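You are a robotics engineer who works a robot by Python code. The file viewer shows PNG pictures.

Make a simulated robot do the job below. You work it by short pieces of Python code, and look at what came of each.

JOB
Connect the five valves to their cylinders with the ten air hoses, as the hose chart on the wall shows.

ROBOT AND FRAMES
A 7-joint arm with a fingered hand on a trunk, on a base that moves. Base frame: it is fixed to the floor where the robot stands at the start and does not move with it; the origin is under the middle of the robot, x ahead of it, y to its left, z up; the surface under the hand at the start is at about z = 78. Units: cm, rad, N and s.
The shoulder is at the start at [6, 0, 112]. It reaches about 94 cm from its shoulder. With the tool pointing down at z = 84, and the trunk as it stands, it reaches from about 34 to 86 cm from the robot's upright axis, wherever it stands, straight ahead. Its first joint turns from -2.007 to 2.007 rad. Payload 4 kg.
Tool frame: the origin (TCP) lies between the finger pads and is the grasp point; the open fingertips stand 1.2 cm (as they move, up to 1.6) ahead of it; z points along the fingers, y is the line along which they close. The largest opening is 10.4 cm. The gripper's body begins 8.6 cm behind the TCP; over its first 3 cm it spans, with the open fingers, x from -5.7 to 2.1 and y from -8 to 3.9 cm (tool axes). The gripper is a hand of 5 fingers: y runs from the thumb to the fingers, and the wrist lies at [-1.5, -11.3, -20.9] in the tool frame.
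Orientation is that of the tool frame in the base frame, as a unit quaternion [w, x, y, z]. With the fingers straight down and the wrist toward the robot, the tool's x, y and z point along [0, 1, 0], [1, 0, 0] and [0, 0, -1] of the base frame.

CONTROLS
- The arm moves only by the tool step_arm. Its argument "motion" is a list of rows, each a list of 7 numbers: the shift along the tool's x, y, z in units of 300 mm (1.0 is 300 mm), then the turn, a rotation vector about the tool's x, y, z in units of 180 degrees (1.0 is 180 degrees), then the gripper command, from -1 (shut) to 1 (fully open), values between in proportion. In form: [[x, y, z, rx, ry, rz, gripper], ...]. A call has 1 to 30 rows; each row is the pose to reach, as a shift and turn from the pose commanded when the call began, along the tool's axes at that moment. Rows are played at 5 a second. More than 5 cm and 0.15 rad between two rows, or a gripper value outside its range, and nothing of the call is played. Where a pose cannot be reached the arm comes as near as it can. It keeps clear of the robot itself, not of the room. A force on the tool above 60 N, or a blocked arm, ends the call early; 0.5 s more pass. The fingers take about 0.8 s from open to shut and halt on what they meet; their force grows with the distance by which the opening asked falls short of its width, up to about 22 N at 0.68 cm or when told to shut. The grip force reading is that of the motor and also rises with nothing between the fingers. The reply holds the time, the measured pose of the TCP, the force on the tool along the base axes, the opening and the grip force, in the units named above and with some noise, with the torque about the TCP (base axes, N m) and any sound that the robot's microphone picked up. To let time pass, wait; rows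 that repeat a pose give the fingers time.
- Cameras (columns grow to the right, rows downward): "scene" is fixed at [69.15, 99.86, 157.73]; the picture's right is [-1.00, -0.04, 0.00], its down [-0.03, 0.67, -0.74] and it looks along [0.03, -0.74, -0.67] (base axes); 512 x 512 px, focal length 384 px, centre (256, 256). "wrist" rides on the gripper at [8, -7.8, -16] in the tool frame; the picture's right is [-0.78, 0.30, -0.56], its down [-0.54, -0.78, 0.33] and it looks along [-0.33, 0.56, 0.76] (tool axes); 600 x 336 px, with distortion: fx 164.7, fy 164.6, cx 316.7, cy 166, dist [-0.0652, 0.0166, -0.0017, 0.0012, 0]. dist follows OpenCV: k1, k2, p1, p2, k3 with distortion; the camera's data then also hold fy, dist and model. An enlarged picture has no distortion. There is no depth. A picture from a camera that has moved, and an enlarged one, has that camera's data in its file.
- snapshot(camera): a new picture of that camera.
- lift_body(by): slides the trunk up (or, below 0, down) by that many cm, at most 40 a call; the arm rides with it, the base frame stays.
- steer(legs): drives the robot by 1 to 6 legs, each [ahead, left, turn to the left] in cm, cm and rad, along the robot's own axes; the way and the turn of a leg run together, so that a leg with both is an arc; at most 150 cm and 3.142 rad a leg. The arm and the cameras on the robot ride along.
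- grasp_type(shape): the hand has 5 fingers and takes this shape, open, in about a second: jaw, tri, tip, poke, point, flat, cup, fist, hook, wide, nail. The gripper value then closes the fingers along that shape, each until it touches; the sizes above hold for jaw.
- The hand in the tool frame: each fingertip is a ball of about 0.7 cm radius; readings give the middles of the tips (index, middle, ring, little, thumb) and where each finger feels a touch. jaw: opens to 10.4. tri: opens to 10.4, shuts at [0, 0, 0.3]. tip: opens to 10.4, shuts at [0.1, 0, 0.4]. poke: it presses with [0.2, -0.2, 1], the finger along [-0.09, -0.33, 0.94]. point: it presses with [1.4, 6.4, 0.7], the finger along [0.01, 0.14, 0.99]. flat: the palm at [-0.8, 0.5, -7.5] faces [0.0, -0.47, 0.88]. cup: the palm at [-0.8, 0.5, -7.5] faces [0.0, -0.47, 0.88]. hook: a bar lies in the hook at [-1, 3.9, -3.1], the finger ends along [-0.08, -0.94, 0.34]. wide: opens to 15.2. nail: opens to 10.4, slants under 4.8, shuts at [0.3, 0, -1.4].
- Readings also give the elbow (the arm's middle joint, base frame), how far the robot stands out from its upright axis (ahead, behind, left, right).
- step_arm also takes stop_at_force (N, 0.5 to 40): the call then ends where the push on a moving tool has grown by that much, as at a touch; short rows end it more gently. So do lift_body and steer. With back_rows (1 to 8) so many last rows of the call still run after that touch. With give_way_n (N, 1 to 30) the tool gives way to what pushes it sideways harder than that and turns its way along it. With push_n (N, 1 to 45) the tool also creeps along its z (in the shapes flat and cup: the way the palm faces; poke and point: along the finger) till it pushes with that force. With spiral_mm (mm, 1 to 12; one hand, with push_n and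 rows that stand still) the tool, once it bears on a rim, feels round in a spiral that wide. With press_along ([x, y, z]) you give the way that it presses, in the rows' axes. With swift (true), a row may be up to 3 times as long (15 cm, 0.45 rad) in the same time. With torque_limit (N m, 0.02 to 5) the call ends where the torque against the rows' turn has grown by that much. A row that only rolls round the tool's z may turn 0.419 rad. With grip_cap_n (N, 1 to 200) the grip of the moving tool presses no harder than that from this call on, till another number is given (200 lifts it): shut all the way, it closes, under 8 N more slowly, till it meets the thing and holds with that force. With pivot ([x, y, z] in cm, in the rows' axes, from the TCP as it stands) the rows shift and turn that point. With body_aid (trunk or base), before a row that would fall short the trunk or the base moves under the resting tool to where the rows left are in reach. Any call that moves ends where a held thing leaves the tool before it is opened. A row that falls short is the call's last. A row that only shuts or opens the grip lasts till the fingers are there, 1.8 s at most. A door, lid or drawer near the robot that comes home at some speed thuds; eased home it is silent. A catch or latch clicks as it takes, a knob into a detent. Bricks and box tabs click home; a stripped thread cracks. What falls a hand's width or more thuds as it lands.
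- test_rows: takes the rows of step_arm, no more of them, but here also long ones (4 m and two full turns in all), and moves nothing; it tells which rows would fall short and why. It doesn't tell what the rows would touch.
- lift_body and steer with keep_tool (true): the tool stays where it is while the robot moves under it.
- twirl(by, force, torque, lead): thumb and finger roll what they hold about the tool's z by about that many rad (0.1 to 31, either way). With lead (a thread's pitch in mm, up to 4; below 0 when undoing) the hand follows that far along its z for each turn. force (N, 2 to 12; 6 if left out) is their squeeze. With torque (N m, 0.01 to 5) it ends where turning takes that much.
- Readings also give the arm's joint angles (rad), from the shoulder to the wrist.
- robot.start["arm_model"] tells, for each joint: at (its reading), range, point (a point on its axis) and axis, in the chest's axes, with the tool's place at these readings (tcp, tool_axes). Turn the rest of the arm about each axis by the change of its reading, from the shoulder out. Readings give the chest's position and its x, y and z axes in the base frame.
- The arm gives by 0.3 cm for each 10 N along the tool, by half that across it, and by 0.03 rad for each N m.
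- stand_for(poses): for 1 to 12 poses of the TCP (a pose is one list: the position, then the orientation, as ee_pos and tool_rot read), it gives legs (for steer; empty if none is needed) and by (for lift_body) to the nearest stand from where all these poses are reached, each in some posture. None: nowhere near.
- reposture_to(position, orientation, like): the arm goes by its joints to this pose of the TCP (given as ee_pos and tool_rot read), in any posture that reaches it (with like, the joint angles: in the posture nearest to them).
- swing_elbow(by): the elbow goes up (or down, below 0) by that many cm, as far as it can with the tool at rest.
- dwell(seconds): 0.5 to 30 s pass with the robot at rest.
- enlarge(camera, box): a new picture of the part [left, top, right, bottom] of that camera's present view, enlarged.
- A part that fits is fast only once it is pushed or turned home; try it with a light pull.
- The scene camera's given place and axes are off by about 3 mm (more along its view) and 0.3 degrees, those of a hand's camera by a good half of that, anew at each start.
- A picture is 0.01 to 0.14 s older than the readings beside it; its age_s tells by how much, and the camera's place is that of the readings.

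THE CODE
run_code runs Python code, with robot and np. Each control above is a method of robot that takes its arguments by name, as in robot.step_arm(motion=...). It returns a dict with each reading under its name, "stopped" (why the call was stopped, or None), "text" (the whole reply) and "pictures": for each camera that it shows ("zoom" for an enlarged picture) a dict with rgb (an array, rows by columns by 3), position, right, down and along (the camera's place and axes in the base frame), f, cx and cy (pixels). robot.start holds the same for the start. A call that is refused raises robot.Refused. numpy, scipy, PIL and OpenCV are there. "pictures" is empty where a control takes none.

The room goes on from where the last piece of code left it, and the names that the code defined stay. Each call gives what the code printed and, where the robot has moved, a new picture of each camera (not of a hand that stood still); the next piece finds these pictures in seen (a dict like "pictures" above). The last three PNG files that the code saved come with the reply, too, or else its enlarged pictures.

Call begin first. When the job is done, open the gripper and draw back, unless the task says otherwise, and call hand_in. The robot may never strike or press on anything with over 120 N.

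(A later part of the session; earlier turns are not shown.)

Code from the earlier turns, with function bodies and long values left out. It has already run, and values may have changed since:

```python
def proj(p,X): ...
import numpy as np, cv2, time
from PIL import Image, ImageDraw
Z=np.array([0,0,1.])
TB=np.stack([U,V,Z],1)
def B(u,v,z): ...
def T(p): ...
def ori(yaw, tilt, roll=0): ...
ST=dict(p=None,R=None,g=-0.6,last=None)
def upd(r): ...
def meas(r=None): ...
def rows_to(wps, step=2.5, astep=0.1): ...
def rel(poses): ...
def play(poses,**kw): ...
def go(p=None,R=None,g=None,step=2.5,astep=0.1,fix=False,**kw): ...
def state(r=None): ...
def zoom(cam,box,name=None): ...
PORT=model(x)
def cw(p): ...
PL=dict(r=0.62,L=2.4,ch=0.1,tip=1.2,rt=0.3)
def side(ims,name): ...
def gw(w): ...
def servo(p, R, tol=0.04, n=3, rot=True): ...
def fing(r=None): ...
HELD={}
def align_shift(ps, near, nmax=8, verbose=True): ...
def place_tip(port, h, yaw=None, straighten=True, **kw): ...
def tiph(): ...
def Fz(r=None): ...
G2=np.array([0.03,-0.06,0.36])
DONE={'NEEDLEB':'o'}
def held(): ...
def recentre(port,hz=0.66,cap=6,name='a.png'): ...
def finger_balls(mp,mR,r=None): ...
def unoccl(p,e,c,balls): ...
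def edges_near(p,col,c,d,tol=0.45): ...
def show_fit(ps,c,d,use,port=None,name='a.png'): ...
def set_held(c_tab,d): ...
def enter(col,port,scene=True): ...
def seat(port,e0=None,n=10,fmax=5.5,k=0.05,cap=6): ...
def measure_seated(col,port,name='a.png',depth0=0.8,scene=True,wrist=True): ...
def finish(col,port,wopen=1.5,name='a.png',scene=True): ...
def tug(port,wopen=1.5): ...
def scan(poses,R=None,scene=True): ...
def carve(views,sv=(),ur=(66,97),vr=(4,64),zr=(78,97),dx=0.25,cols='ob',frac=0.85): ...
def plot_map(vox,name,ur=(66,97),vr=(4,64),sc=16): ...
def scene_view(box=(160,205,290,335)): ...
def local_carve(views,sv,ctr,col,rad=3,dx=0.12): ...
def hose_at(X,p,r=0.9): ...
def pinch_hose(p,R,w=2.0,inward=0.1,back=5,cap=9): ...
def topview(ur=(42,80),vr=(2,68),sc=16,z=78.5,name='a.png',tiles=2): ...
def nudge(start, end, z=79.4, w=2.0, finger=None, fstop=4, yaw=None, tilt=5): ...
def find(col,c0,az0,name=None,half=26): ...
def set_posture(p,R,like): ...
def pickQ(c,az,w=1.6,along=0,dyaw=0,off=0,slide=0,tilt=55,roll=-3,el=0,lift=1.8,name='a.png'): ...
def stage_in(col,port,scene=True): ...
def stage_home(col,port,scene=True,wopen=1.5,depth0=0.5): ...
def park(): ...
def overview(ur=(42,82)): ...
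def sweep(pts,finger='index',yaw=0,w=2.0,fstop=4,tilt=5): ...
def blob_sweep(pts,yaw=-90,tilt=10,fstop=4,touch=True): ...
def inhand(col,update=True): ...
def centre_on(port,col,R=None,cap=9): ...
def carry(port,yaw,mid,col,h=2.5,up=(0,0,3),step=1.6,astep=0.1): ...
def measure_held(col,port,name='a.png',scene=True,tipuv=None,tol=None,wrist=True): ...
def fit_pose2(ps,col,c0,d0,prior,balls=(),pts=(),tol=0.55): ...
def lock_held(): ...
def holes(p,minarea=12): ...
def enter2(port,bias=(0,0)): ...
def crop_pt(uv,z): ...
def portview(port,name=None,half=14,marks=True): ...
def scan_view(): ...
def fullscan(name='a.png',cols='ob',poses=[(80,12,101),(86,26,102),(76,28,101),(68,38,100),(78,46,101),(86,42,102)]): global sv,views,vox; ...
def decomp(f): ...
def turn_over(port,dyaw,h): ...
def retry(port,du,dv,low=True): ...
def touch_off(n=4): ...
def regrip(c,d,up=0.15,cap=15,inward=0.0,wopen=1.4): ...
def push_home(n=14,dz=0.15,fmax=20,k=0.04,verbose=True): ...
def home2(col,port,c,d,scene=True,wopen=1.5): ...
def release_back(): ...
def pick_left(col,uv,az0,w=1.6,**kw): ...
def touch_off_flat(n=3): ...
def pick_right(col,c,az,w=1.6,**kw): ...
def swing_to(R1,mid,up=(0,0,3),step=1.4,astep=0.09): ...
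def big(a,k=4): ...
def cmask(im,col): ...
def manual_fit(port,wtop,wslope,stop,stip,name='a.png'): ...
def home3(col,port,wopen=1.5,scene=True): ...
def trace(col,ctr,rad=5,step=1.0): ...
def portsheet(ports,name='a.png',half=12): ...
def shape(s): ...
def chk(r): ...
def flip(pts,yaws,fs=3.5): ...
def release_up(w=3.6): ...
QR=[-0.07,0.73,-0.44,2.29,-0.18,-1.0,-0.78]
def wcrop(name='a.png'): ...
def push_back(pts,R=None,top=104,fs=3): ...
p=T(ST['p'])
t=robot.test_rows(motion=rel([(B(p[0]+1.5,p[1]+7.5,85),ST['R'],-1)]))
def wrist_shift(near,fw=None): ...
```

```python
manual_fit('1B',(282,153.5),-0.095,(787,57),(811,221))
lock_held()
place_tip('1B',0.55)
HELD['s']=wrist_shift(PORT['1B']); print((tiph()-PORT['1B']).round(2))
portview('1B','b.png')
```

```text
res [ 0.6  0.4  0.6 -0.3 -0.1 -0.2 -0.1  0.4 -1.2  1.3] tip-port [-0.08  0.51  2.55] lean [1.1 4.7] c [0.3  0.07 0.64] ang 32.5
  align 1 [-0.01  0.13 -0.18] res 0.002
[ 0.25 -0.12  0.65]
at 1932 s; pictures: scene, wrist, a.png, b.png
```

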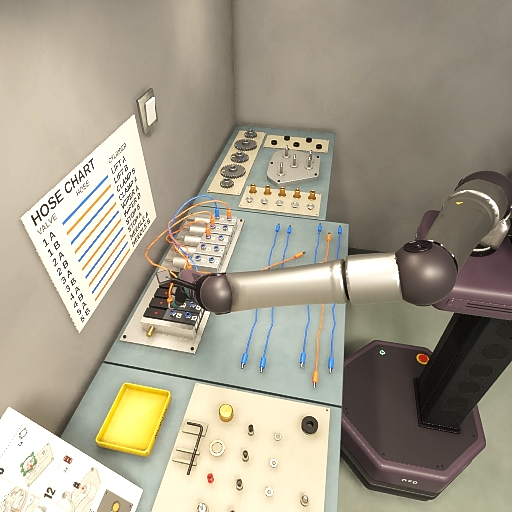

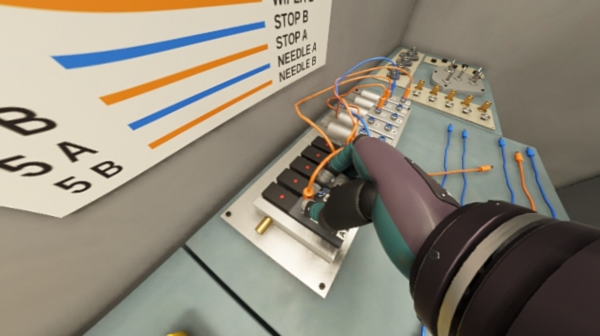

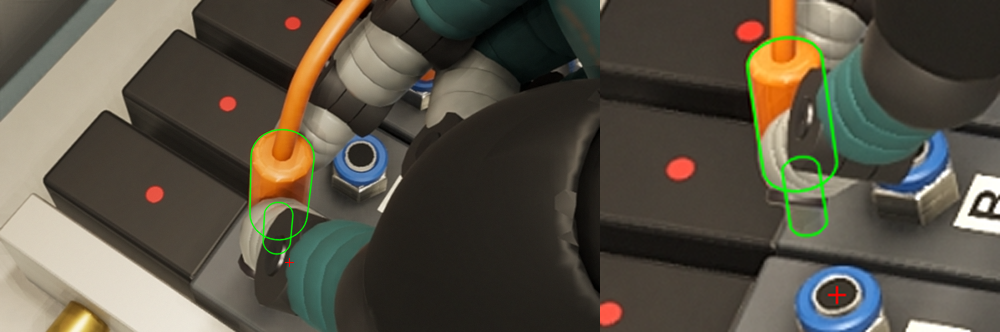

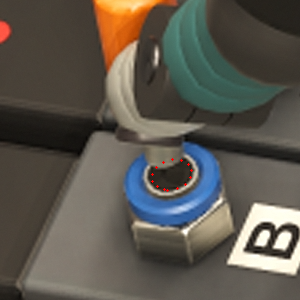

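```python
def lower(port,du=0,dv=0,name='b.png'):
    if du or dv: play([(ST['p']+TB@np.array([du,dv,0]),ST['R'],-1)]*2)
    z0=T(meas()[0])[2]
    play(rows_to([(ST['p']-1.5*Z,ST['R'],-1)],0.1),stop_at_force=2.5)
    print(' lowered by',round(z0-T(meas()[0])[2],2),(tiph()-PORT[port]).round(2),Fz().round(1)); fing()
    portview(port,name)
lower('1B')
```

```text
STOPPED: stopped in row 14: the force on the tool changed by as much as was asked; the commanded pose now lies on the row's line, as far along as the tool got
 lowered by 1.1 [ 0.26 -0.08 -0.45] [ 0.9 -0.1 -0.1]
  w 0.64 gf 3.1 idx [0.08, 1.1, 0.57] thb [-0.03, -1.09, 0.37] touch [[0.24, 0.68, 0.49], None, None, None, [0.23, -0.47, 0.34]]
at 1935 s; pictures: scene, wrist, b.png
```

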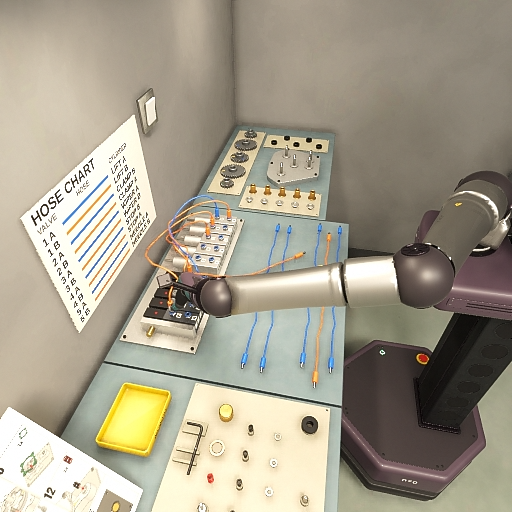

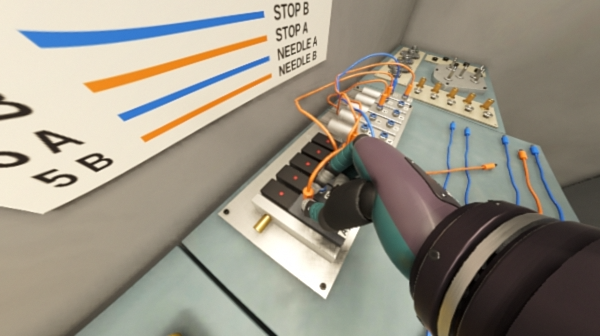

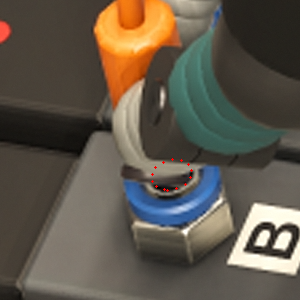

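```python
HELD['tight']=False
dep=seat('1B',(0,0),cap=6); print(dep)
measure_held('o','1B'); portview('1B','b.png')
```

```text
seat [ 0.07 -0.08 -0.38] [ 0.2 -0.6  1.4] 0.64 3.1 []
   seat [ 0.04  0.05 -0.54] [-0.5 -0.2  3.4] 0.31 6.1 []
   seat [ 0.05  0.04 -0.57] [-0.5 -0.5  4.3] 0.31 5.8 []
   seat [ 0.07 -0.01 -0.85] [ 0.1 -0.4  3.8] 0.31 6.1 []
0.8547909344904525
  align 1 [-0.06  0.12 -0.18] res 0.002
  align 1 [ 0.01 -0.01  0.01] res 0.0
  tip-port [-0.04 -0.03 -0.55] lean [-1.3 -0.3] c [0.48 0.08 0.4 ] d [-0.562 -0.074  0.824] off 0.36 n [111, 53]
at 1939 s; pictures: scene, wrist, a.png, b.png
```

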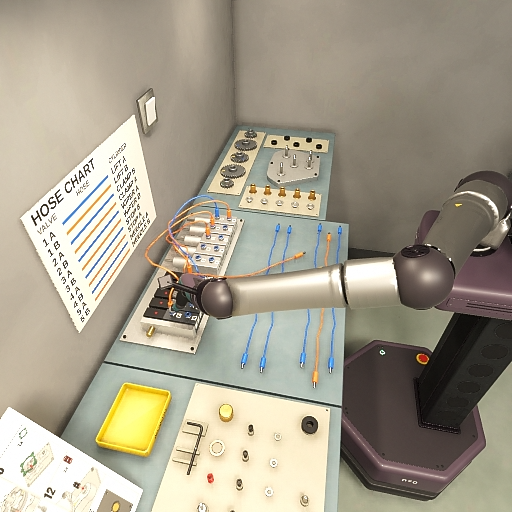

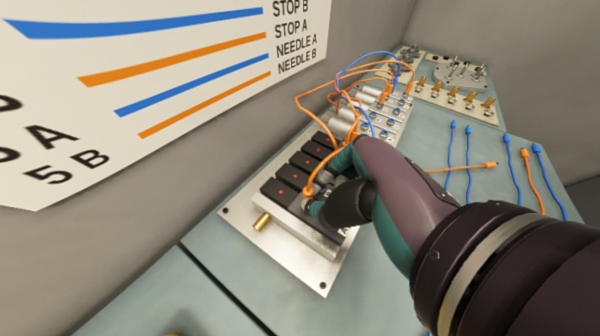

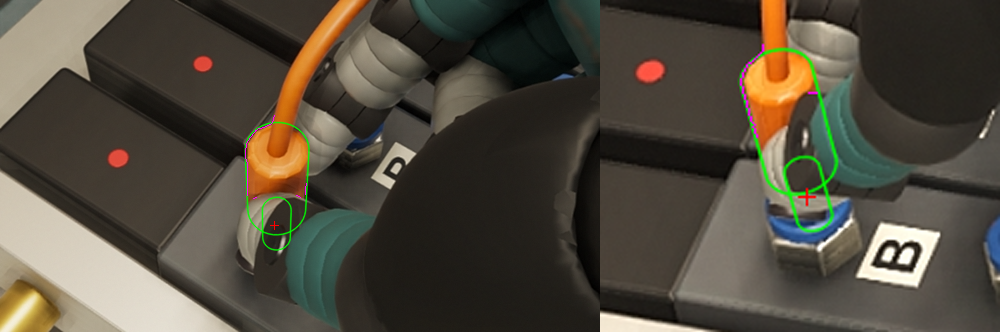

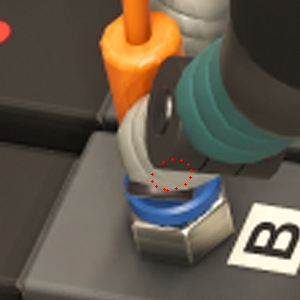

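```python
ok=stage_home('o','1B'); print(ok)
if ok:
    chk(go(T(ST['p'])+(-3,3,2),step=1.0,stop_at_force=3))
    Image.fromarray(zoom('scene',(140,220,300,340))['rgb']).save('b.png')
```

```text
align 0 [0. 0. 0.] res None
  align 1 [ 0.02 -0.01  0.01] res 0.0
   1B tip-port [-0.   -0.01 -0.39] lean [-1.5  2.1] n [197, 104]
  touch normals [0.03 0.3 ] gf 3.0 w 0.09
  touch normals [-0.15  0.05] gf 4.0 w 0.42
  w 0.42 gf 4.0 idx [0.19, 1.1, 0.46] thb [-0.03, -1.28, 0.4] touch [[0.12, 0.61, 0.41], None, None, None, [-0.03, -0.59, 0.41]]
  regrip [-0.03 -0.02  0.05] [-0.4 -0.5  0.6] [-0.5  0.9  0.3]
  w 0.46 gf 7.7 idx [0.74, 0.94, 0.37] thb [-0.2, -0.93, 0.23] touch [[0.48, 0.56, 0.22], None, None, None, [-0.17, -0.36, 0.39]]
regrip failed
False
at 1951 s; pictures: scene, wrist, a.png
```

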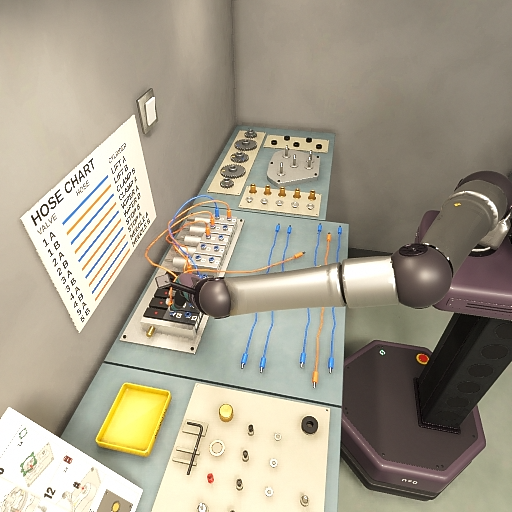

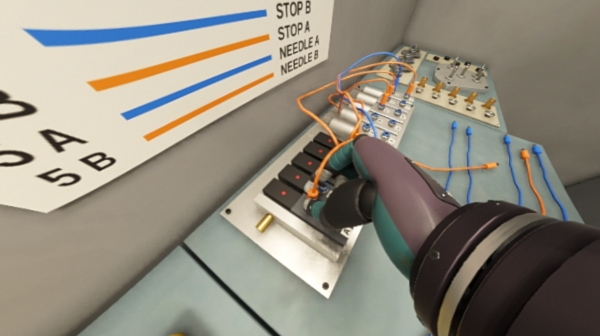

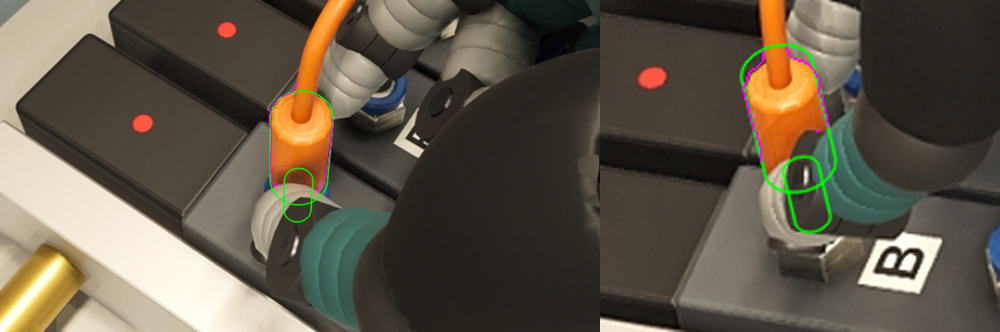

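```python
def regrip_here(dback=0,dz=0,cap=14,wopen=1.4):
    mp,mR=meas(); o=np.cross(mR[:,1],-Z); o/=np.linalg.norm(o)
    sh=-dback*o+dz*Z
    for it in range(5):
        play([(ST['p'],ST['R'],gw(wopen))]*3)
        play([(ST['p']+sh,ST['R'],gw(wopen))]*3)
        play([(ST['p'],ST['R'],-1)]*1,grip_cap_n=4)
        n,o=touch_off(3)
        if n is None: print('no touch'); return False
        if abs(n)>=0.14: sh=np.clip(n*0.6,-0.3,0.3)*o; continue
        play([(ST['p'],ST['R'],-1)]*3,grip_cap_n=cap); fing()
        l=ST['last']; dx=l['fingertips'][0][0]-l['fingertips'][4][0]
        if held() and l['gripper_force']>0.7*cap and abs(dx)<0.6: return True
        n2,o=touch_off(1)
        sh=(np.clip(n2*0.5,-0.2,0.2) if n2 is not None else 0.12)*o
    return False
def finish_home(col,port,wopen=1.5):
    log=push_home(n=18,fmax=19)
    snapd=any('snap' in str(l[2]) for l in log)
    if not snapd: print('NO SNAP'); return False
    push_home(n=1,fmax=14)
    play([(ST['p']+min(0.055*Fz()[2],0.7)*Z,ST['R'],-1)]*2,grip_cap_n=8)
    play([(ST['p'],ST['R'],gw(wopen))]*3)
    ok=tug(port,wopen)
    portview(port,'c.png',marks=False)
    if ok: DONE[port]=col
    print('RESULT',port,'snap',snapd,'tug',ok)
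    return ok
print(T(meas()[0]).round(2))
ok=regrip_here(0.1,0.1); print(ok,T(meas()[0]).round(2))
portview('1B','b.png',half=18)
if ok: finish_home('o','1B')
```

```text
[84.64 54.24 86.75]
  touch normals [0.01 0.19] gf 3.9 w 0.84
  w 0.27 gf 14.1 idx [0.3, -0.21, 0.0] thb [-0.52, -0.85, 0.27] touch [[-0.09, -0.15, -0.12], None, None, None, None]
  touch normals [-0.22 -0.02] gf 4.2 w 0.56
  w 0.57 gf 6.2 idx [0.17, 0.83, 0.44] thb [0.04, -1.19, 0.32] touch [[0.01, 0.53, 0.3], None, None, None, [0.06, -0.72, 0.34]]
  touch normals [-0.41 -0.03] gf 6.4 w 0.57
  touch normals [-0.01  0.14] gf 4.6 w 0.73
  w 0.54 gf 14.3 idx [0.1, 0.78, 0.3] thb [-0.07, -1.28, 0.32] touch [[0.06, 0.46, 0.38], None, None, None, [0.01, -0.74, 0.28]]
True [84.54 53.98 86.91]
   [84.34 54.03 86.93] tips [84.45 54.3  86.66] F [0.3 0.1 2.6] 0.55 13.6 []
   [84.51 53.99 86.96] tips [84.62 54.26 86.69] F [0.3 0.4 4.3] 0.53 14.0 []
   [84.46 54.05 86.74] tips [84.57 54.32 86.47] F [ 0.5 -0.6  6.5] 0.53 14.1 []
   [84.5 54.1 86.7] tips [84.61 54.37 86.43] F [ 0.5 -0.7  7.1] 0.53 13.7 []
   [84.49 54.15 86.52] tips [84.65 54.44 86.3 ] F [ 0.  -0.1  8. ] 0.57 13.8 []
   [84.4  54.19 86.55] tips [84.56 54.48 86.33] F [ 1.3 -1.3 10.1] 0.57 14.0 []
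   [84.65 54.19 86.44] tips [84.81 54.48 86.22] F [-0.2 -0.9 10.4] 0.57 14.3 []
   [84.64 54.13 86.11] tips [84.8  54.43 85.89] F [ 0.1 -0.5  9.8] 0.57 13.9 ['heard: snap']
   [84.53 54.04 85.95] tips [84.69 54.33 85.73] F [-0.8  0.5  8.8] 0.57 13.7 []
  tug 1B True [ 0.4 -0.4 -4.9] rise 0.22 []
RESULT 1B snap True tug True
at 1990 s; pictures: scene, wrist, b.png, c.png
```

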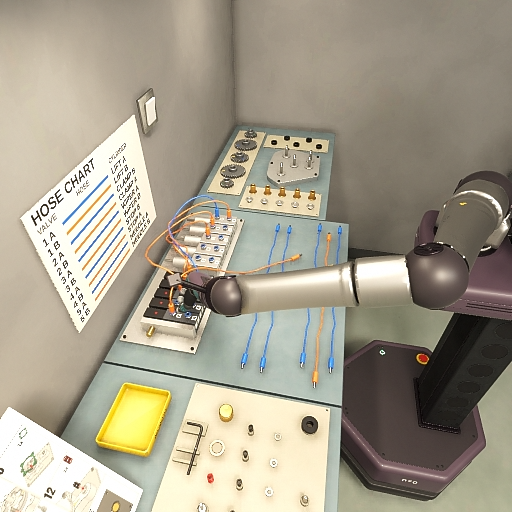

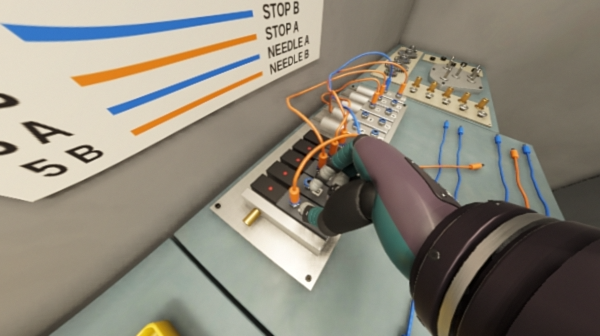

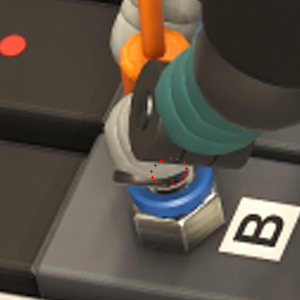

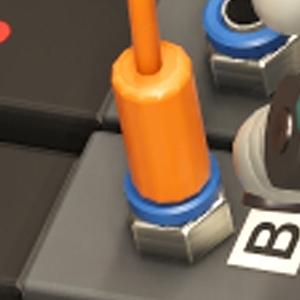

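```python
def retreat_left():
    chk(go(T(ST['p'])+(-3,3.5,1),step=1.0,stop_at_force=3))
    chk(go(T(ST['p'])+(-4,3,6),step=1.2,stop_at_force=3))
    p=T(ST['p']); chk(go((min(p[0],70),p[1],103),step=2.0,stop_at_force=3.5))
    chk(go((64,30,106),ori(-50,25),step=3.5)); chk(go((64,4,106),ori(-40,20),step=3.5)); upd(robot.dwell(seconds=0.5))
retreat_left(); overview()
```

```text
at 2007 s; pictures: scene, wrist, a.png, b.png
```

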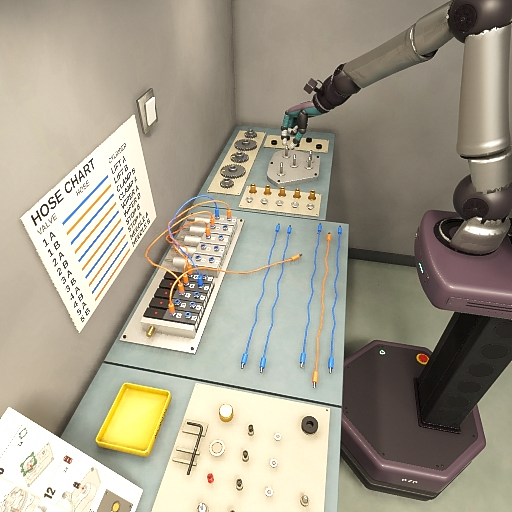

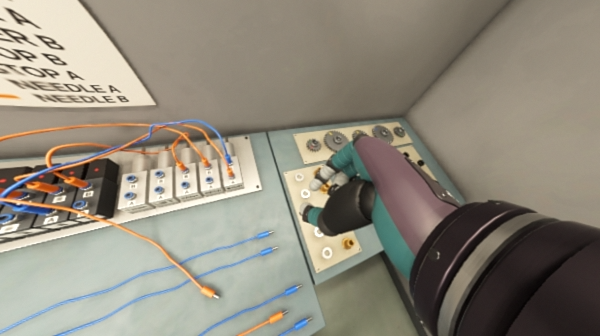

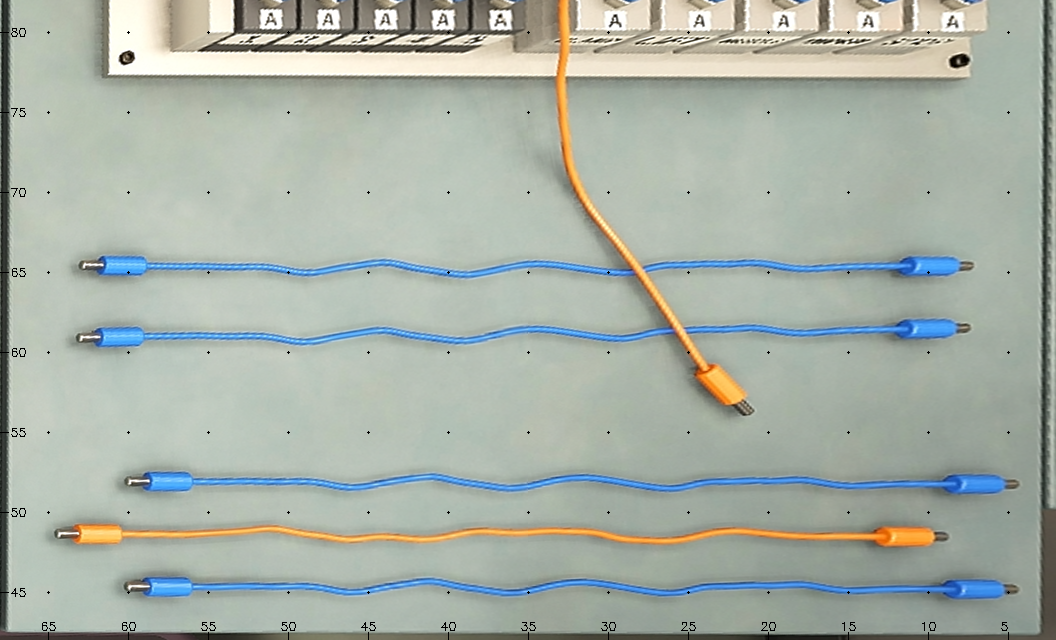

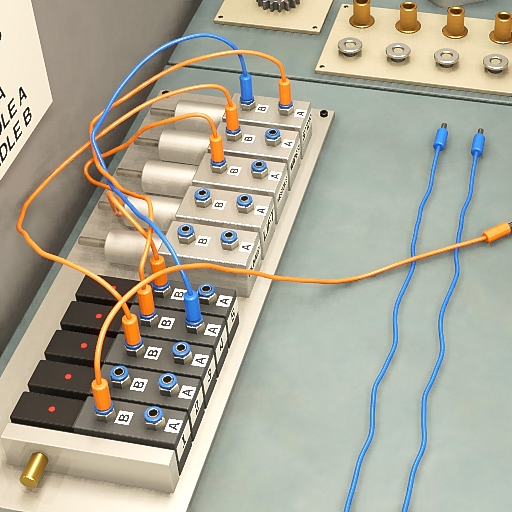

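```python
def pick_right(col,c,az,w=1.6,like=None,**kw):
    HELD['tight']=False
    p=(min(max(c[0],60),66),max(c[1],14),100); R=ori(az+90,-50,-3)
    if like is None: like=[-0.78,1.05,-1.13,1.84,-0.13,0.3,0.5] if az+90<0 else QR
    go((62,10,108),ori(-20,5),step=3.5)
    set_posture(p,R,like); state()
    ok=pickQ(c,az,w=w,**kw); print(ok)
    if ok:
        go(T(ST['p'])+(0,0.5,3.5),step=0.6); fing()
        off,im=inhand(col); side([im],'b.png'); touch_off_flat(); state()
        HELD['c']=HELD['c0'].copy(); HELD['d']=HELD['d0'].copy()
    return ok
c,az=find('o',(57.9,23),-137,name='c.png')
ok=pick_right('o',c,az)
```

```text
plug [57.94 23.1  78.6 ] az -135.8 el 0 res 0.49
t 2011.9 tcp [ 59.98  23.2  100.05] F [ 0.4 -0.   0.8] M [0.01 0.03 0.  ] w 1.7 gf 0.1 q [-1.03  1.11 -1.23  1.75 -0.07  0.92  0.62] elb [ 35.  59. 127.] chest [ 12.7  32.6 111.6]
STOPPED: stopped in row 15: the force on the tool changed by as much as was asked; the commanded pose now lies on the row's line, as far along as the tool got
 down [ 0.06  0.01 -0.  ] [78.75, 78.73] [0.2 0.  1.4] [None, None, None, None, [0.27, -1.98, 1.29]]
 shut [78.87, 78.95] [-0.2 -0.2  1.1] 0.59
 pressed 4 [78.69, 78.86] [0.1 0.2 7.6]
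  w 0.64 gf 2.0 idx [0.05, 1.23, 0.45] thb [-0.23, -1.2, 0.32] touch [[0.17, 0.96, 0.9], None, None, None, [0.06, -0.93, 0.74]]
  w 0.64 gf 3.1 idx [0.05, 1.23, 0.45] thb [0.15, -1.18, 0.26] touch [[0.38, 0.5, 0.47], None, None, None, [0.24, -0.63, 0.39]]
 spread 2.41
True
  w 0.53 gf 2.8 idx [0.05, 1.23, 0.45] thb [-0.01, -1.2, 0.29] touch [[0.18, 0.54, 0.48], None, None, None, [0.1, -0.64, 0.5]]
  inhand off 0.32 angle 35.2 c [0.29 0.   0.54] gf 2.8 w 0.53 n [105]
  touch normals [0.25 0.34] gf 3.1 w 0.53
t 2029.3 tcp [58.21 23.61 83.95] F [ 0.2 -0.2 -0.2] M [-0.01 -0.01  0.01] w 0.53 gf 3.1 q [-0.98  1.46 -1.    1.68  0.02  0.84  0.85] elb [ 38.  62. 116.] chest [ 12.7  32.7 111.6]
at 2029 s; pictures: scene, wrist, c.png, a.png, b.png
```

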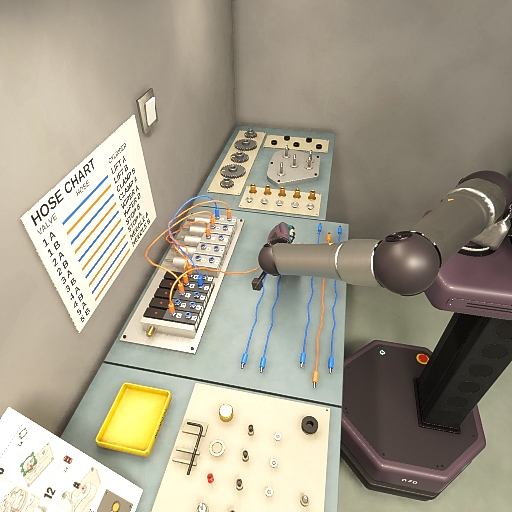

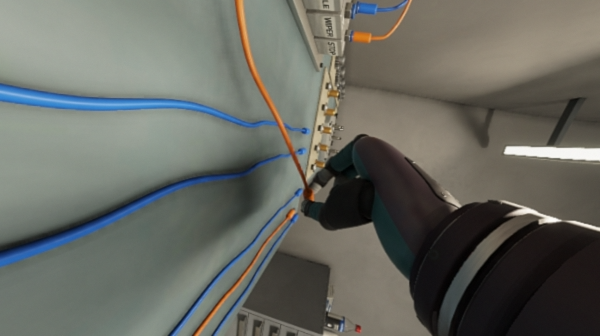

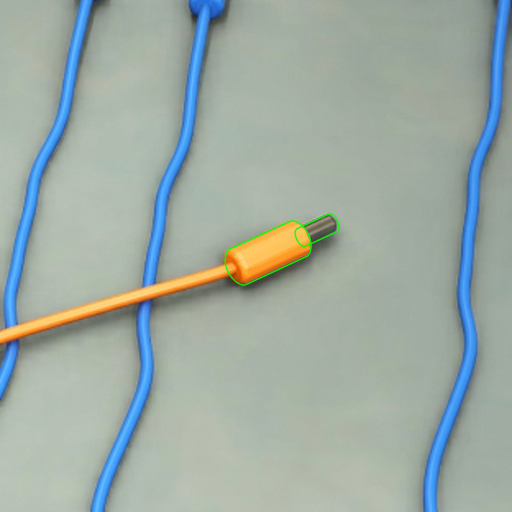

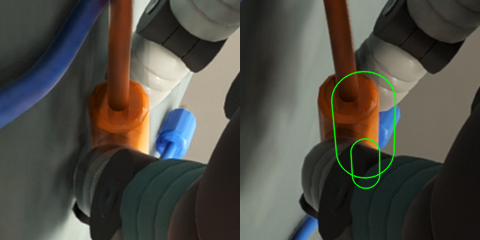

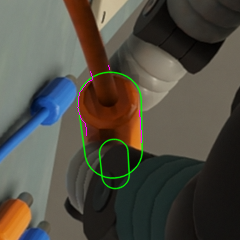

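```python
chk(go((64,20,85.5),ori(-5,-55,-3),step=1.2,astep=0.07)); fing()
chk(go((72,21,86.5),ori(30,-55,-3),step=1.2,astep=0.07)); fing(); state()
ok=held() and centre_on('NEEDLEA','o',ori(38,-55,-3)); print(ok); touch_off_flat(); state()
Image.fromarray(zoom('scene',(150,170,310,330))['rgb']).save('a.png')
```

```text
w 0.49 gf 2.9 idx [0.05, 1.23, 0.45] thb [-0.01, -1.2, 0.29] touch [[0.13, 0.59, 0.45], None, None, None, [0.14, -0.71, 0.45]]
  w 0.49 gf 3.5 idx [0.05, 1.23, 0.45] thb [-0.01, -1.2, 0.29] touch [[0.19, 0.56, 0.45], None, None, None, [0.04, -0.62, 0.57]]
t 2034.3 tcp [71.84 20.95 86.39] F [-0.2  0.3 -0.4] M [0.01 0.02 0.  ] w 0.49 gf 3.5 q [-0.94  1.76 -1.27  2.03 -0.12 -0.86  0.59] elb [ 39.  60. 105.] chest [ 12.7  32.6 111.8]
  inhand off 0.19 angle 36.8 c [ 0.13 -0.02  0.54] gf 3.2 w 0.49 n [97]
  contact [84.97, 85.08] [ 0.4 -0.2  2.1]
  push [85.04, 85.07] [ 0.7 -0.3  2.5] 0.8
  push [84.65, 84.82] [-0.7  0.6  1.2] 0.8
  w 0.86 gf 4.2 idx [0.08, 1.02, 0.39] thb [-0.04, -1.23, 0.28] touch [[0.1, 0.46, 0.45], None, None, None, [-0.08, -0.56, 0.37]]
  inhand off 0.01 angle 36.2 c [ 0.14 -0.03  0.18] gf 4.2 w 0.86 n [119]
True
  touch normals [0.01 0.04] gf 3.9 w 0.86
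t 2045.4 tcp [80.45 24.07 87.01] F [-0.2 -0.3 -0.6] M [-0.01  0.03  0.02] w 0.86 gf 3.9 q [-0.83  1.72 -1.33  1.78 -0.21 -0.83  0.58] elb [ 42.  58. 106.] chest [ 12.7  32.5 111.7]
at 2045 s; pictures: scene, wrist, b.png, a.png
```

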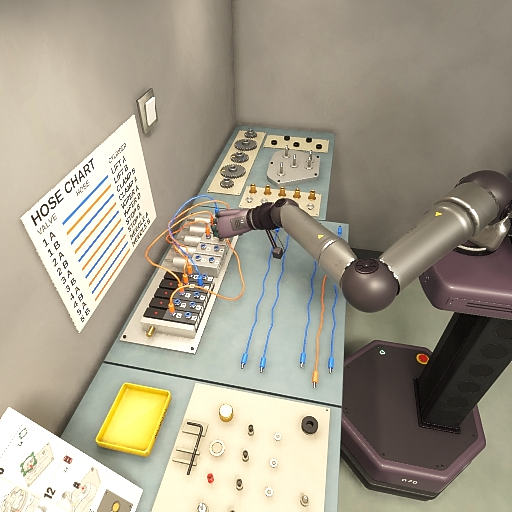

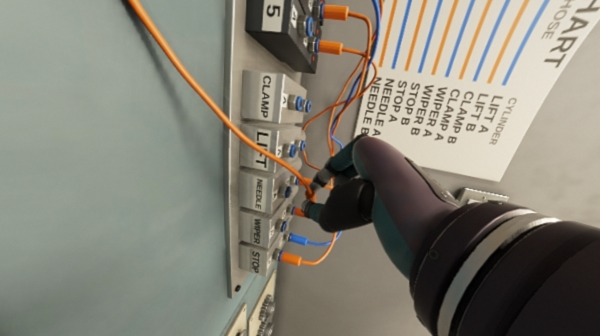

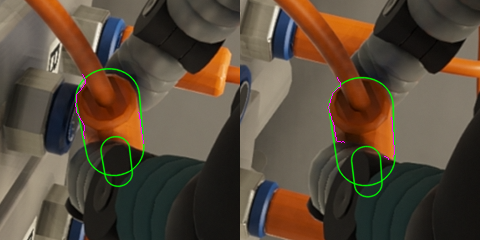

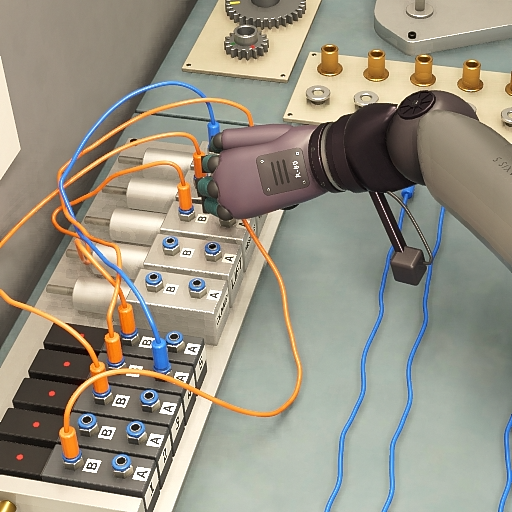

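```python
ok=carry('LIFTB',-78,(74,27,88.5),'o',up=(-4,0,0),h=2.2); print(ok)
if ok: measure_held('o','LIFTB')
Image.fromarray(zoom('scene',(150,170,310,330))['rgb']).save('b.png')
```

```text
w 0.73 gf 4.4 idx [0.08, 1.02, 0.39] thb [-0.04, -1.23, 0.28] touch [[0.08, 0.51, 0.45], None, None, None, [0.02, -0.54, 0.21]]
  inhand off -0.18 angle 41.5 c [-0.09 -0.1   0.19] gf 4.4 w 0.73 n [117]
t 2053.9 tcp [84.66 29.07 89.14] F [ 0.6  0.3 -0.1] M [ 0.   -0.02  0.  ] w 0.73 gf 3.6 q [-0.67  1.19 -0.9   1.52  0.26  0.15  1.77] elb [ 44.  53. 125.] chest [ 12.7  32.6 111.7]
  w 0.73 gf 3.6 idx [0.08, 1.02, 0.39] thb [-0.04, -1.23, 0.28] touch [[0.1, 0.58, 0.36], None, None, None, [-0.08, -0.6, 0.3]]
True
  align 5 [-0.02  0.25 -0.06] res 0.008
  align 5 [-0.    0.09  0.06] res 0.015
  tip-port [0.21 0.39 2.05] lean [ 1.1 -0. ] c [-0.11 -0.08  0.41] d [-0.576 -0.     0.817] off -0.06 n [62, 34]
at 2054 s; pictures: scene, wrist, a.png, b.png
```

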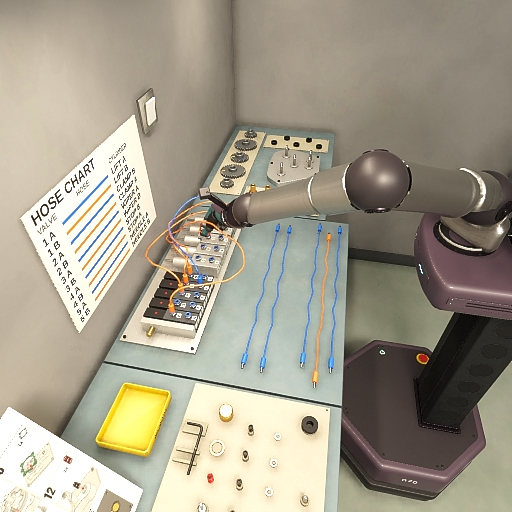

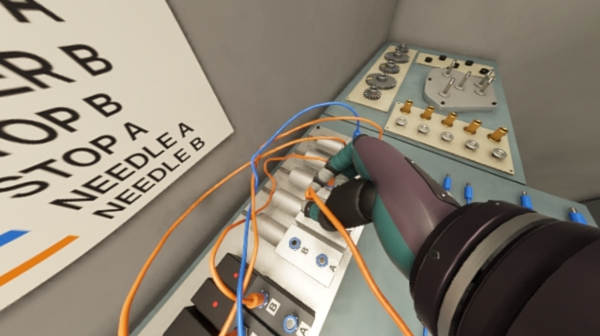

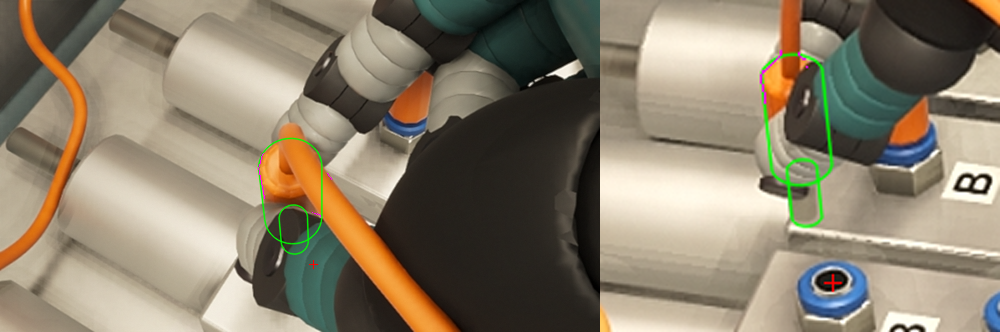

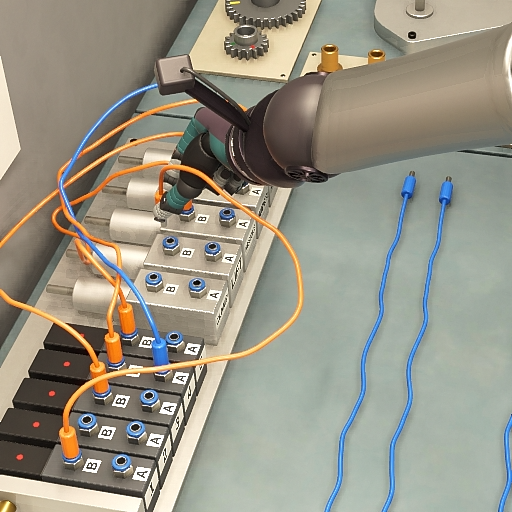

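```python
wcrop('c.png')
manual_fit('LIFTB',(286.5,166),None,(789,76),(806,220))
lock_held()
place_tip('LIFTB',0.5)
HELD['s']=wrist_shift(PORT['LIFTB']); print((tiph()-PORT['LIFTB']).round(2))
portview('LIFTB','b.png')
```

```text
res [ 0.1  0.2 -0.2 -0.2  0.   0.1  0.3  0.2  0. ] tip-port [0.26 0.35 1.92] lean [ 0.7 -0.8] c [-0.13 -0.06  0.55] ang 35.8
  align 5 [-0.03  0.34  0.02] res 0.007
[-0.07  0.16  0.63]
at 2055 s; pictures: scene, wrist, c.png, a.png, b.png
```

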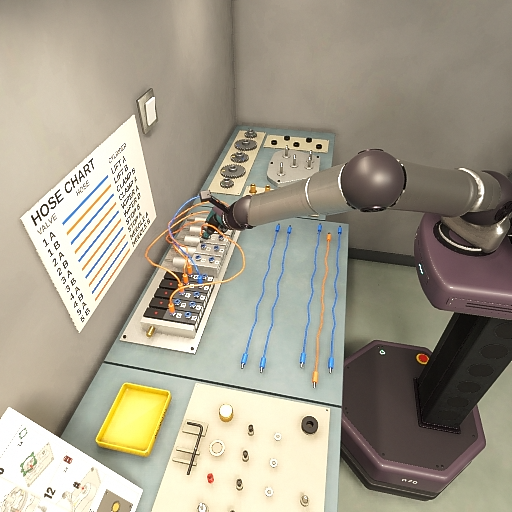

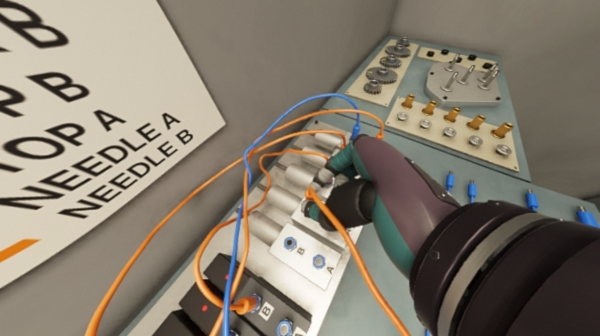

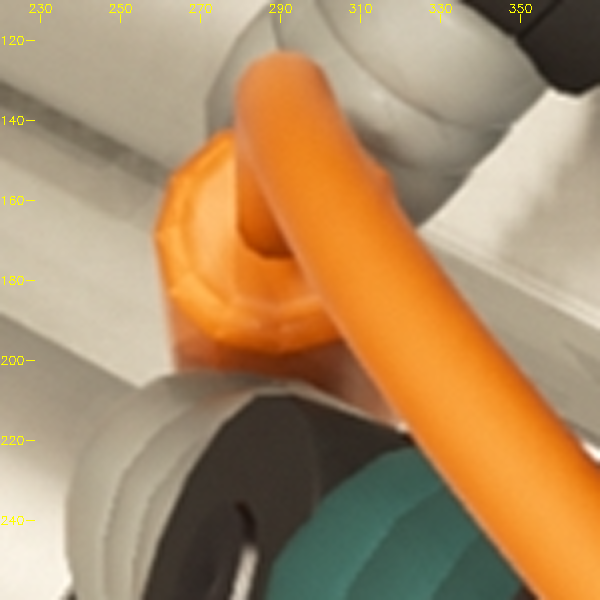

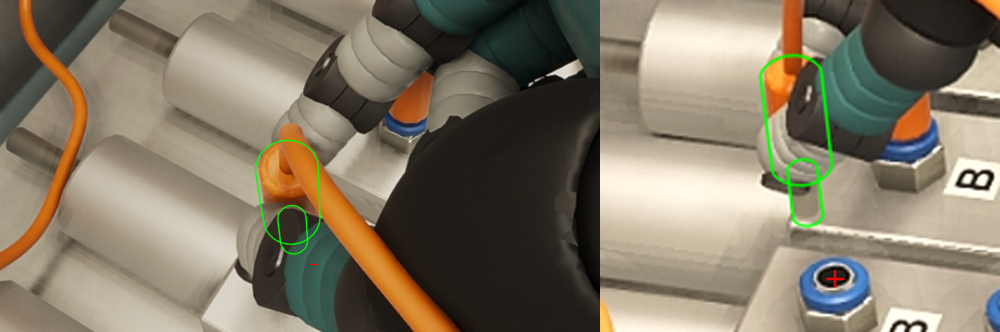

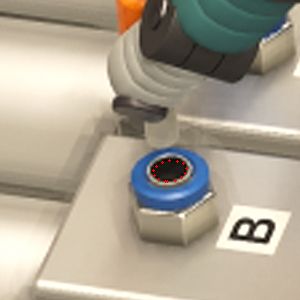

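```python
lower('LIFTB',-0.06,0.02)
```

```text
STOPPED: stopped in row 9: the force on the tool changed by as much as was asked; the commanded pose now lies on the row's line, as far along as the tool got
 lowered by 0.48 [-0.04 -0.04  0.03] [-0.7 -0.2  1.2]
  w 0.48 gf 5.1 idx [0.08, 1.02, 0.39] thb [-0.04, -1.23, 0.28] touch [[0.04, 0.51, 0.44], None, None, None, [0.05, -0.6, 0.33]]
at 2058 s; pictures: scene, wrist, b.png
```

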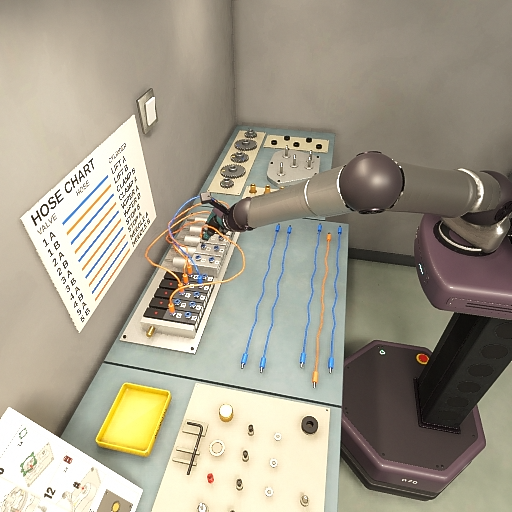

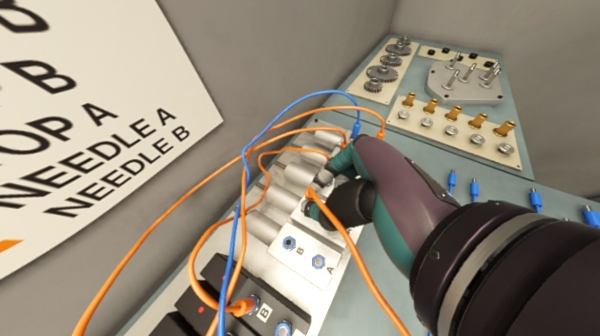

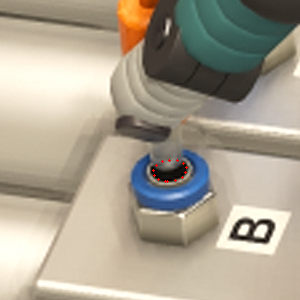

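```python
def pv_offset(port,dpx,h=0.0):
    p=HELD['pv']; P=PORT[port]; q0=proj(p,np.array([B(*P)]))[0]
    J=np.array([(proj(p,np.array([B(*(P+e))]))[0]-q0) for e in np.eye(3)]).T
    uv=np.linalg.solve(J[:,:2],np.array(dpx,float)-J[:,2]*h); print(' J',J.round(1).tolist(),'tip offset',uv.round(2)); return uv
uv=pv_offset('LIFTB',(164-170,159-170))
retry('LIFTB',-uv[0]*0.9,-uv[1]*0.9)
```

```text
J [[-52.5, -16.3, -5.2], [-6.9, 35.3, -41.7]] tip offset [ 0.2  -0.27]
 over [-0.26  0.22  0.23] [ 0.1 -0.1  0.2]
STOPPED: stopped in row 9: the force on the tool changed by as much as was asked; the commanded pose now lies on the row's line, as far along as the tool got
 lowered [-0.24  0.37 -0.22] [0.  0.6 0.2]
at 2062 s; pictures: scene, wrist, a.png, b.png
```

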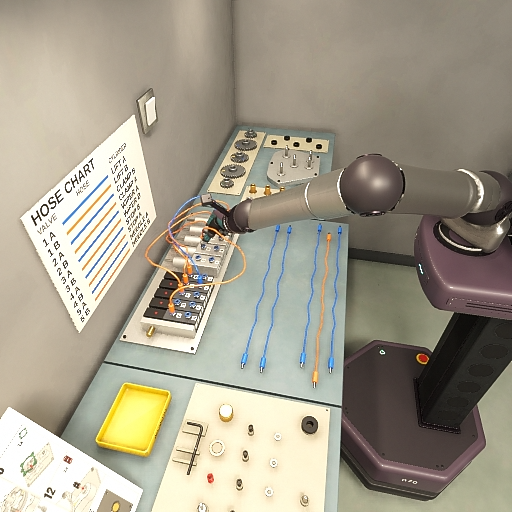

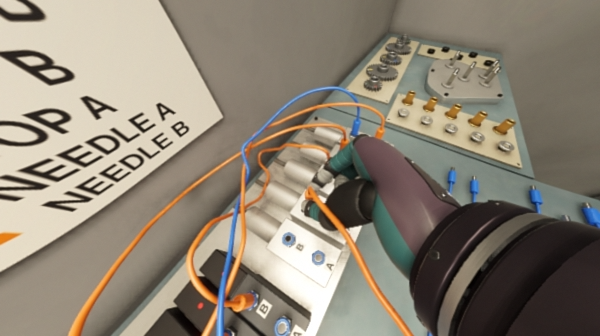

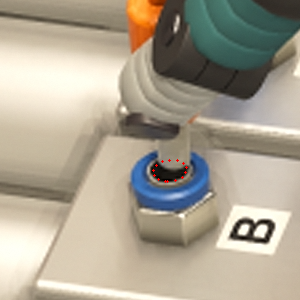

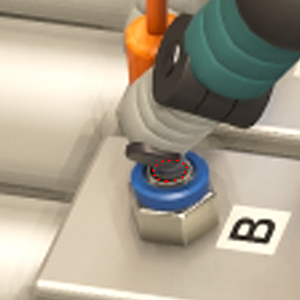

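```python
HELD['tight']=False
dep=seat('LIFTB',(0,0),cap=8); print(dep)
portview('LIFTB','b.png'); n,o=touch_off(3); fing()
```

```text
seat [-0.22  0.38 -0.22] [ 0.1 -0.   1. ] 0.38 3.5 []
   seat [-0.11  0.31 -0.25] [-0.1 -0.6  3.8] 0.38 8.0 []
   seat [-0.15  0.26 -0.43] [ 0.1 -0.2  4.3] 0.38 7.9 []
   seat [-0.18  0.13 -0.58] [ 0.2 -0.5  4.8] 0.38 7.7 []
   seat [-0.2   0.09 -0.61] [ 0.2 -0.3  5.3] 0.38 7.2 []
   seat [-0.08  0.06 -0.68] [-0.2 -0.2  6.4] 0.35 8.4 []
0.6818267173592432
  touch normals [-0.12  0.03] gf 8.0 w 0.35
  w 0.35 gf 8.0 idx [0.11, 0.87, 0.42] thb [0.01, -1.21, 0.39] touch [[0.01, 0.51, 0.35], None, None, None, [0.11, -0.74, 0.34]]
at 2069 s; pictures: scene, wrist, b.png
```

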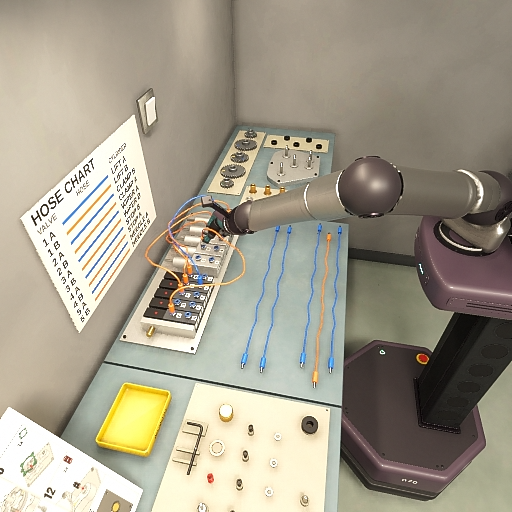

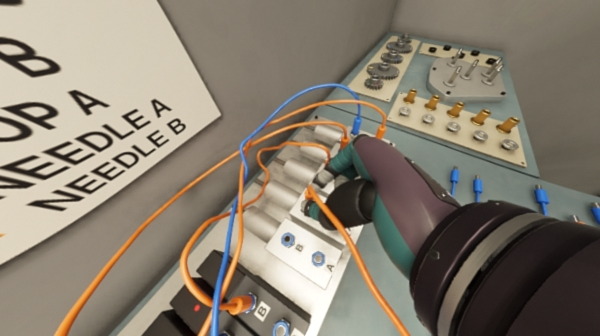

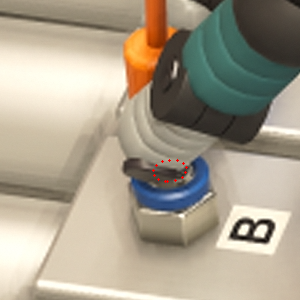

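```python
play([(ST['p'],ST['R'],-1)]*3,grip_cap_n=13); fing()
l=ST['last']
if held() and l['gripper_force']>9: ok=finish_home('o','LIFTB')
```

```text
w 0.32 gf 13.3 idx [1.19, 0.49, 0.38] thb [-0.21, -0.92, 0.18] touch [[0.95, 0.52, -0.2], None, None, None, [-0.07, -0.36, 0.31]]
at 2070 s; pictures: scene, wrist
```

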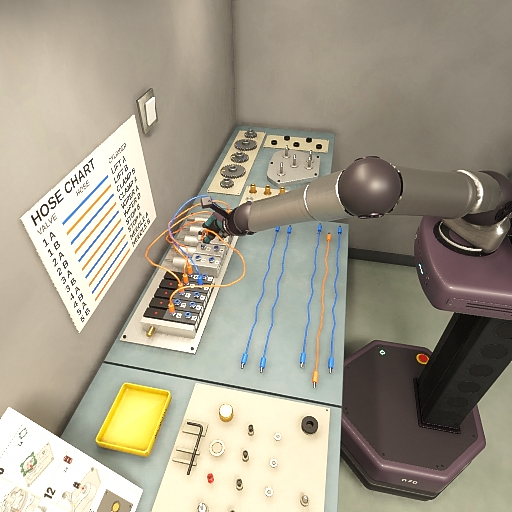

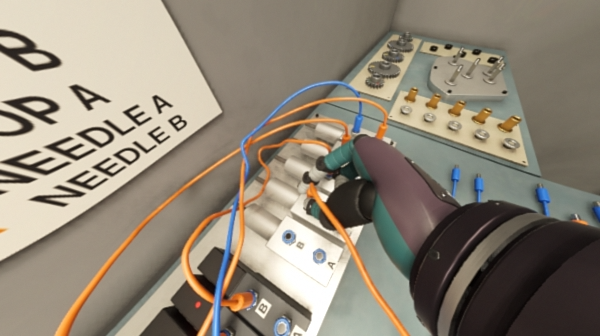

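```python
def stage_home2(col,port,wopen=1.5,depth0=0.55):
    play([(ST['p']+min(0.05*max(Fz()[2],0),0.3)*Z,ST['R'],-1)]*2,grip_cap_n=4)
    play([(ST['p'],ST['R'],gw(wopen))]*3)
    s0=HELD['s'].copy()
    c,d=measure_seated(col,port,'a.png',depth0=depth0)
    dep=PORT[port][2]-T(c+d*(PL['L']/2+PL['tip']))[2]
    if dep<0.25: print('too shallow?'); return False
    mp,mR=meas(); t=c-0.3*d-HELD['s']
    servo(t-mR@G2,mR,tol=0.07,n=4,rot=False)
    if not regrip_here(0,0,wopen=min(wopen,1.4)): print('regrip failed'); return False
    return finish_home(col,port,wopen)
ok=stage_home2('o','LIFTB')
```

```text
align 4 [-0.05  0.26  0.06] res 0.011
  align 3 [0.02 0.05 0.01] res 0.008
   LIFTB tip-port [-0.01 -0.02 -0.77] lean [ 2.2 -0.1] n [191]
  touch normals [0.03 0.08] gf 3.9 w 0.63
  w 0.55 gf 13.7 idx [0.11, 0.74, 0.4] thb [0.04, -1.32, 0.42] touch [[0.15, 0.44, 0.37], None, None, None, [-0.01, -0.82, 0.29]]
   [84.55 28.62 86.37] tips [84.78 28.97 86.09] F [0.6 0.4 2.4] 0.56 14.0 []
   [84.52 28.62 86.33] tips [84.73 28.95 86.11] F [ 0.8 -0.3  4.6] 0.59 13.6 []
   [84.46 28.42 86.31] tips [84.67 28.75 86.09] F [0.2 0.8 6.6] 0.6 14.1 []
   [84.48 28.44 86.3 ] tips [84.69 28.77 86.08] F [ 0.4 -0.1  7.8] 0.6 14.0 []
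   [84.45 28.6  86.25] tips [84.66 28.93 86.03] F [-0.2  0.7  9.5] 0.62 14.5 []
   [84.48 28.63 86.21] tips [84.7  28.96 85.99] F [-0.4  0.5 10.8] 0.62 14.2 []
   [84.47 28.54 86.08] tips [84.75 28.89 85.93] F [ 0.1  0.4 11.7] 0.62 14.2 []
   [84.52 28.55 85.71] tips [84.73 28.83 85.45] F [-0.3  0.2  9.2] 0.62 14.2 ['heard: snap']
   [84.38 28.47 85.74] tips [84.67 28.78 85.56] F [ 0.8  0.7 10.1] 0.62 13.8 []
  tug LIFTB True [-1.2 -0.3 -4.3] rise 0.04 []
RESULT LIFTB snap True tug True
at 2099 s; pictures: scene, wrist, a.png, c.png
```

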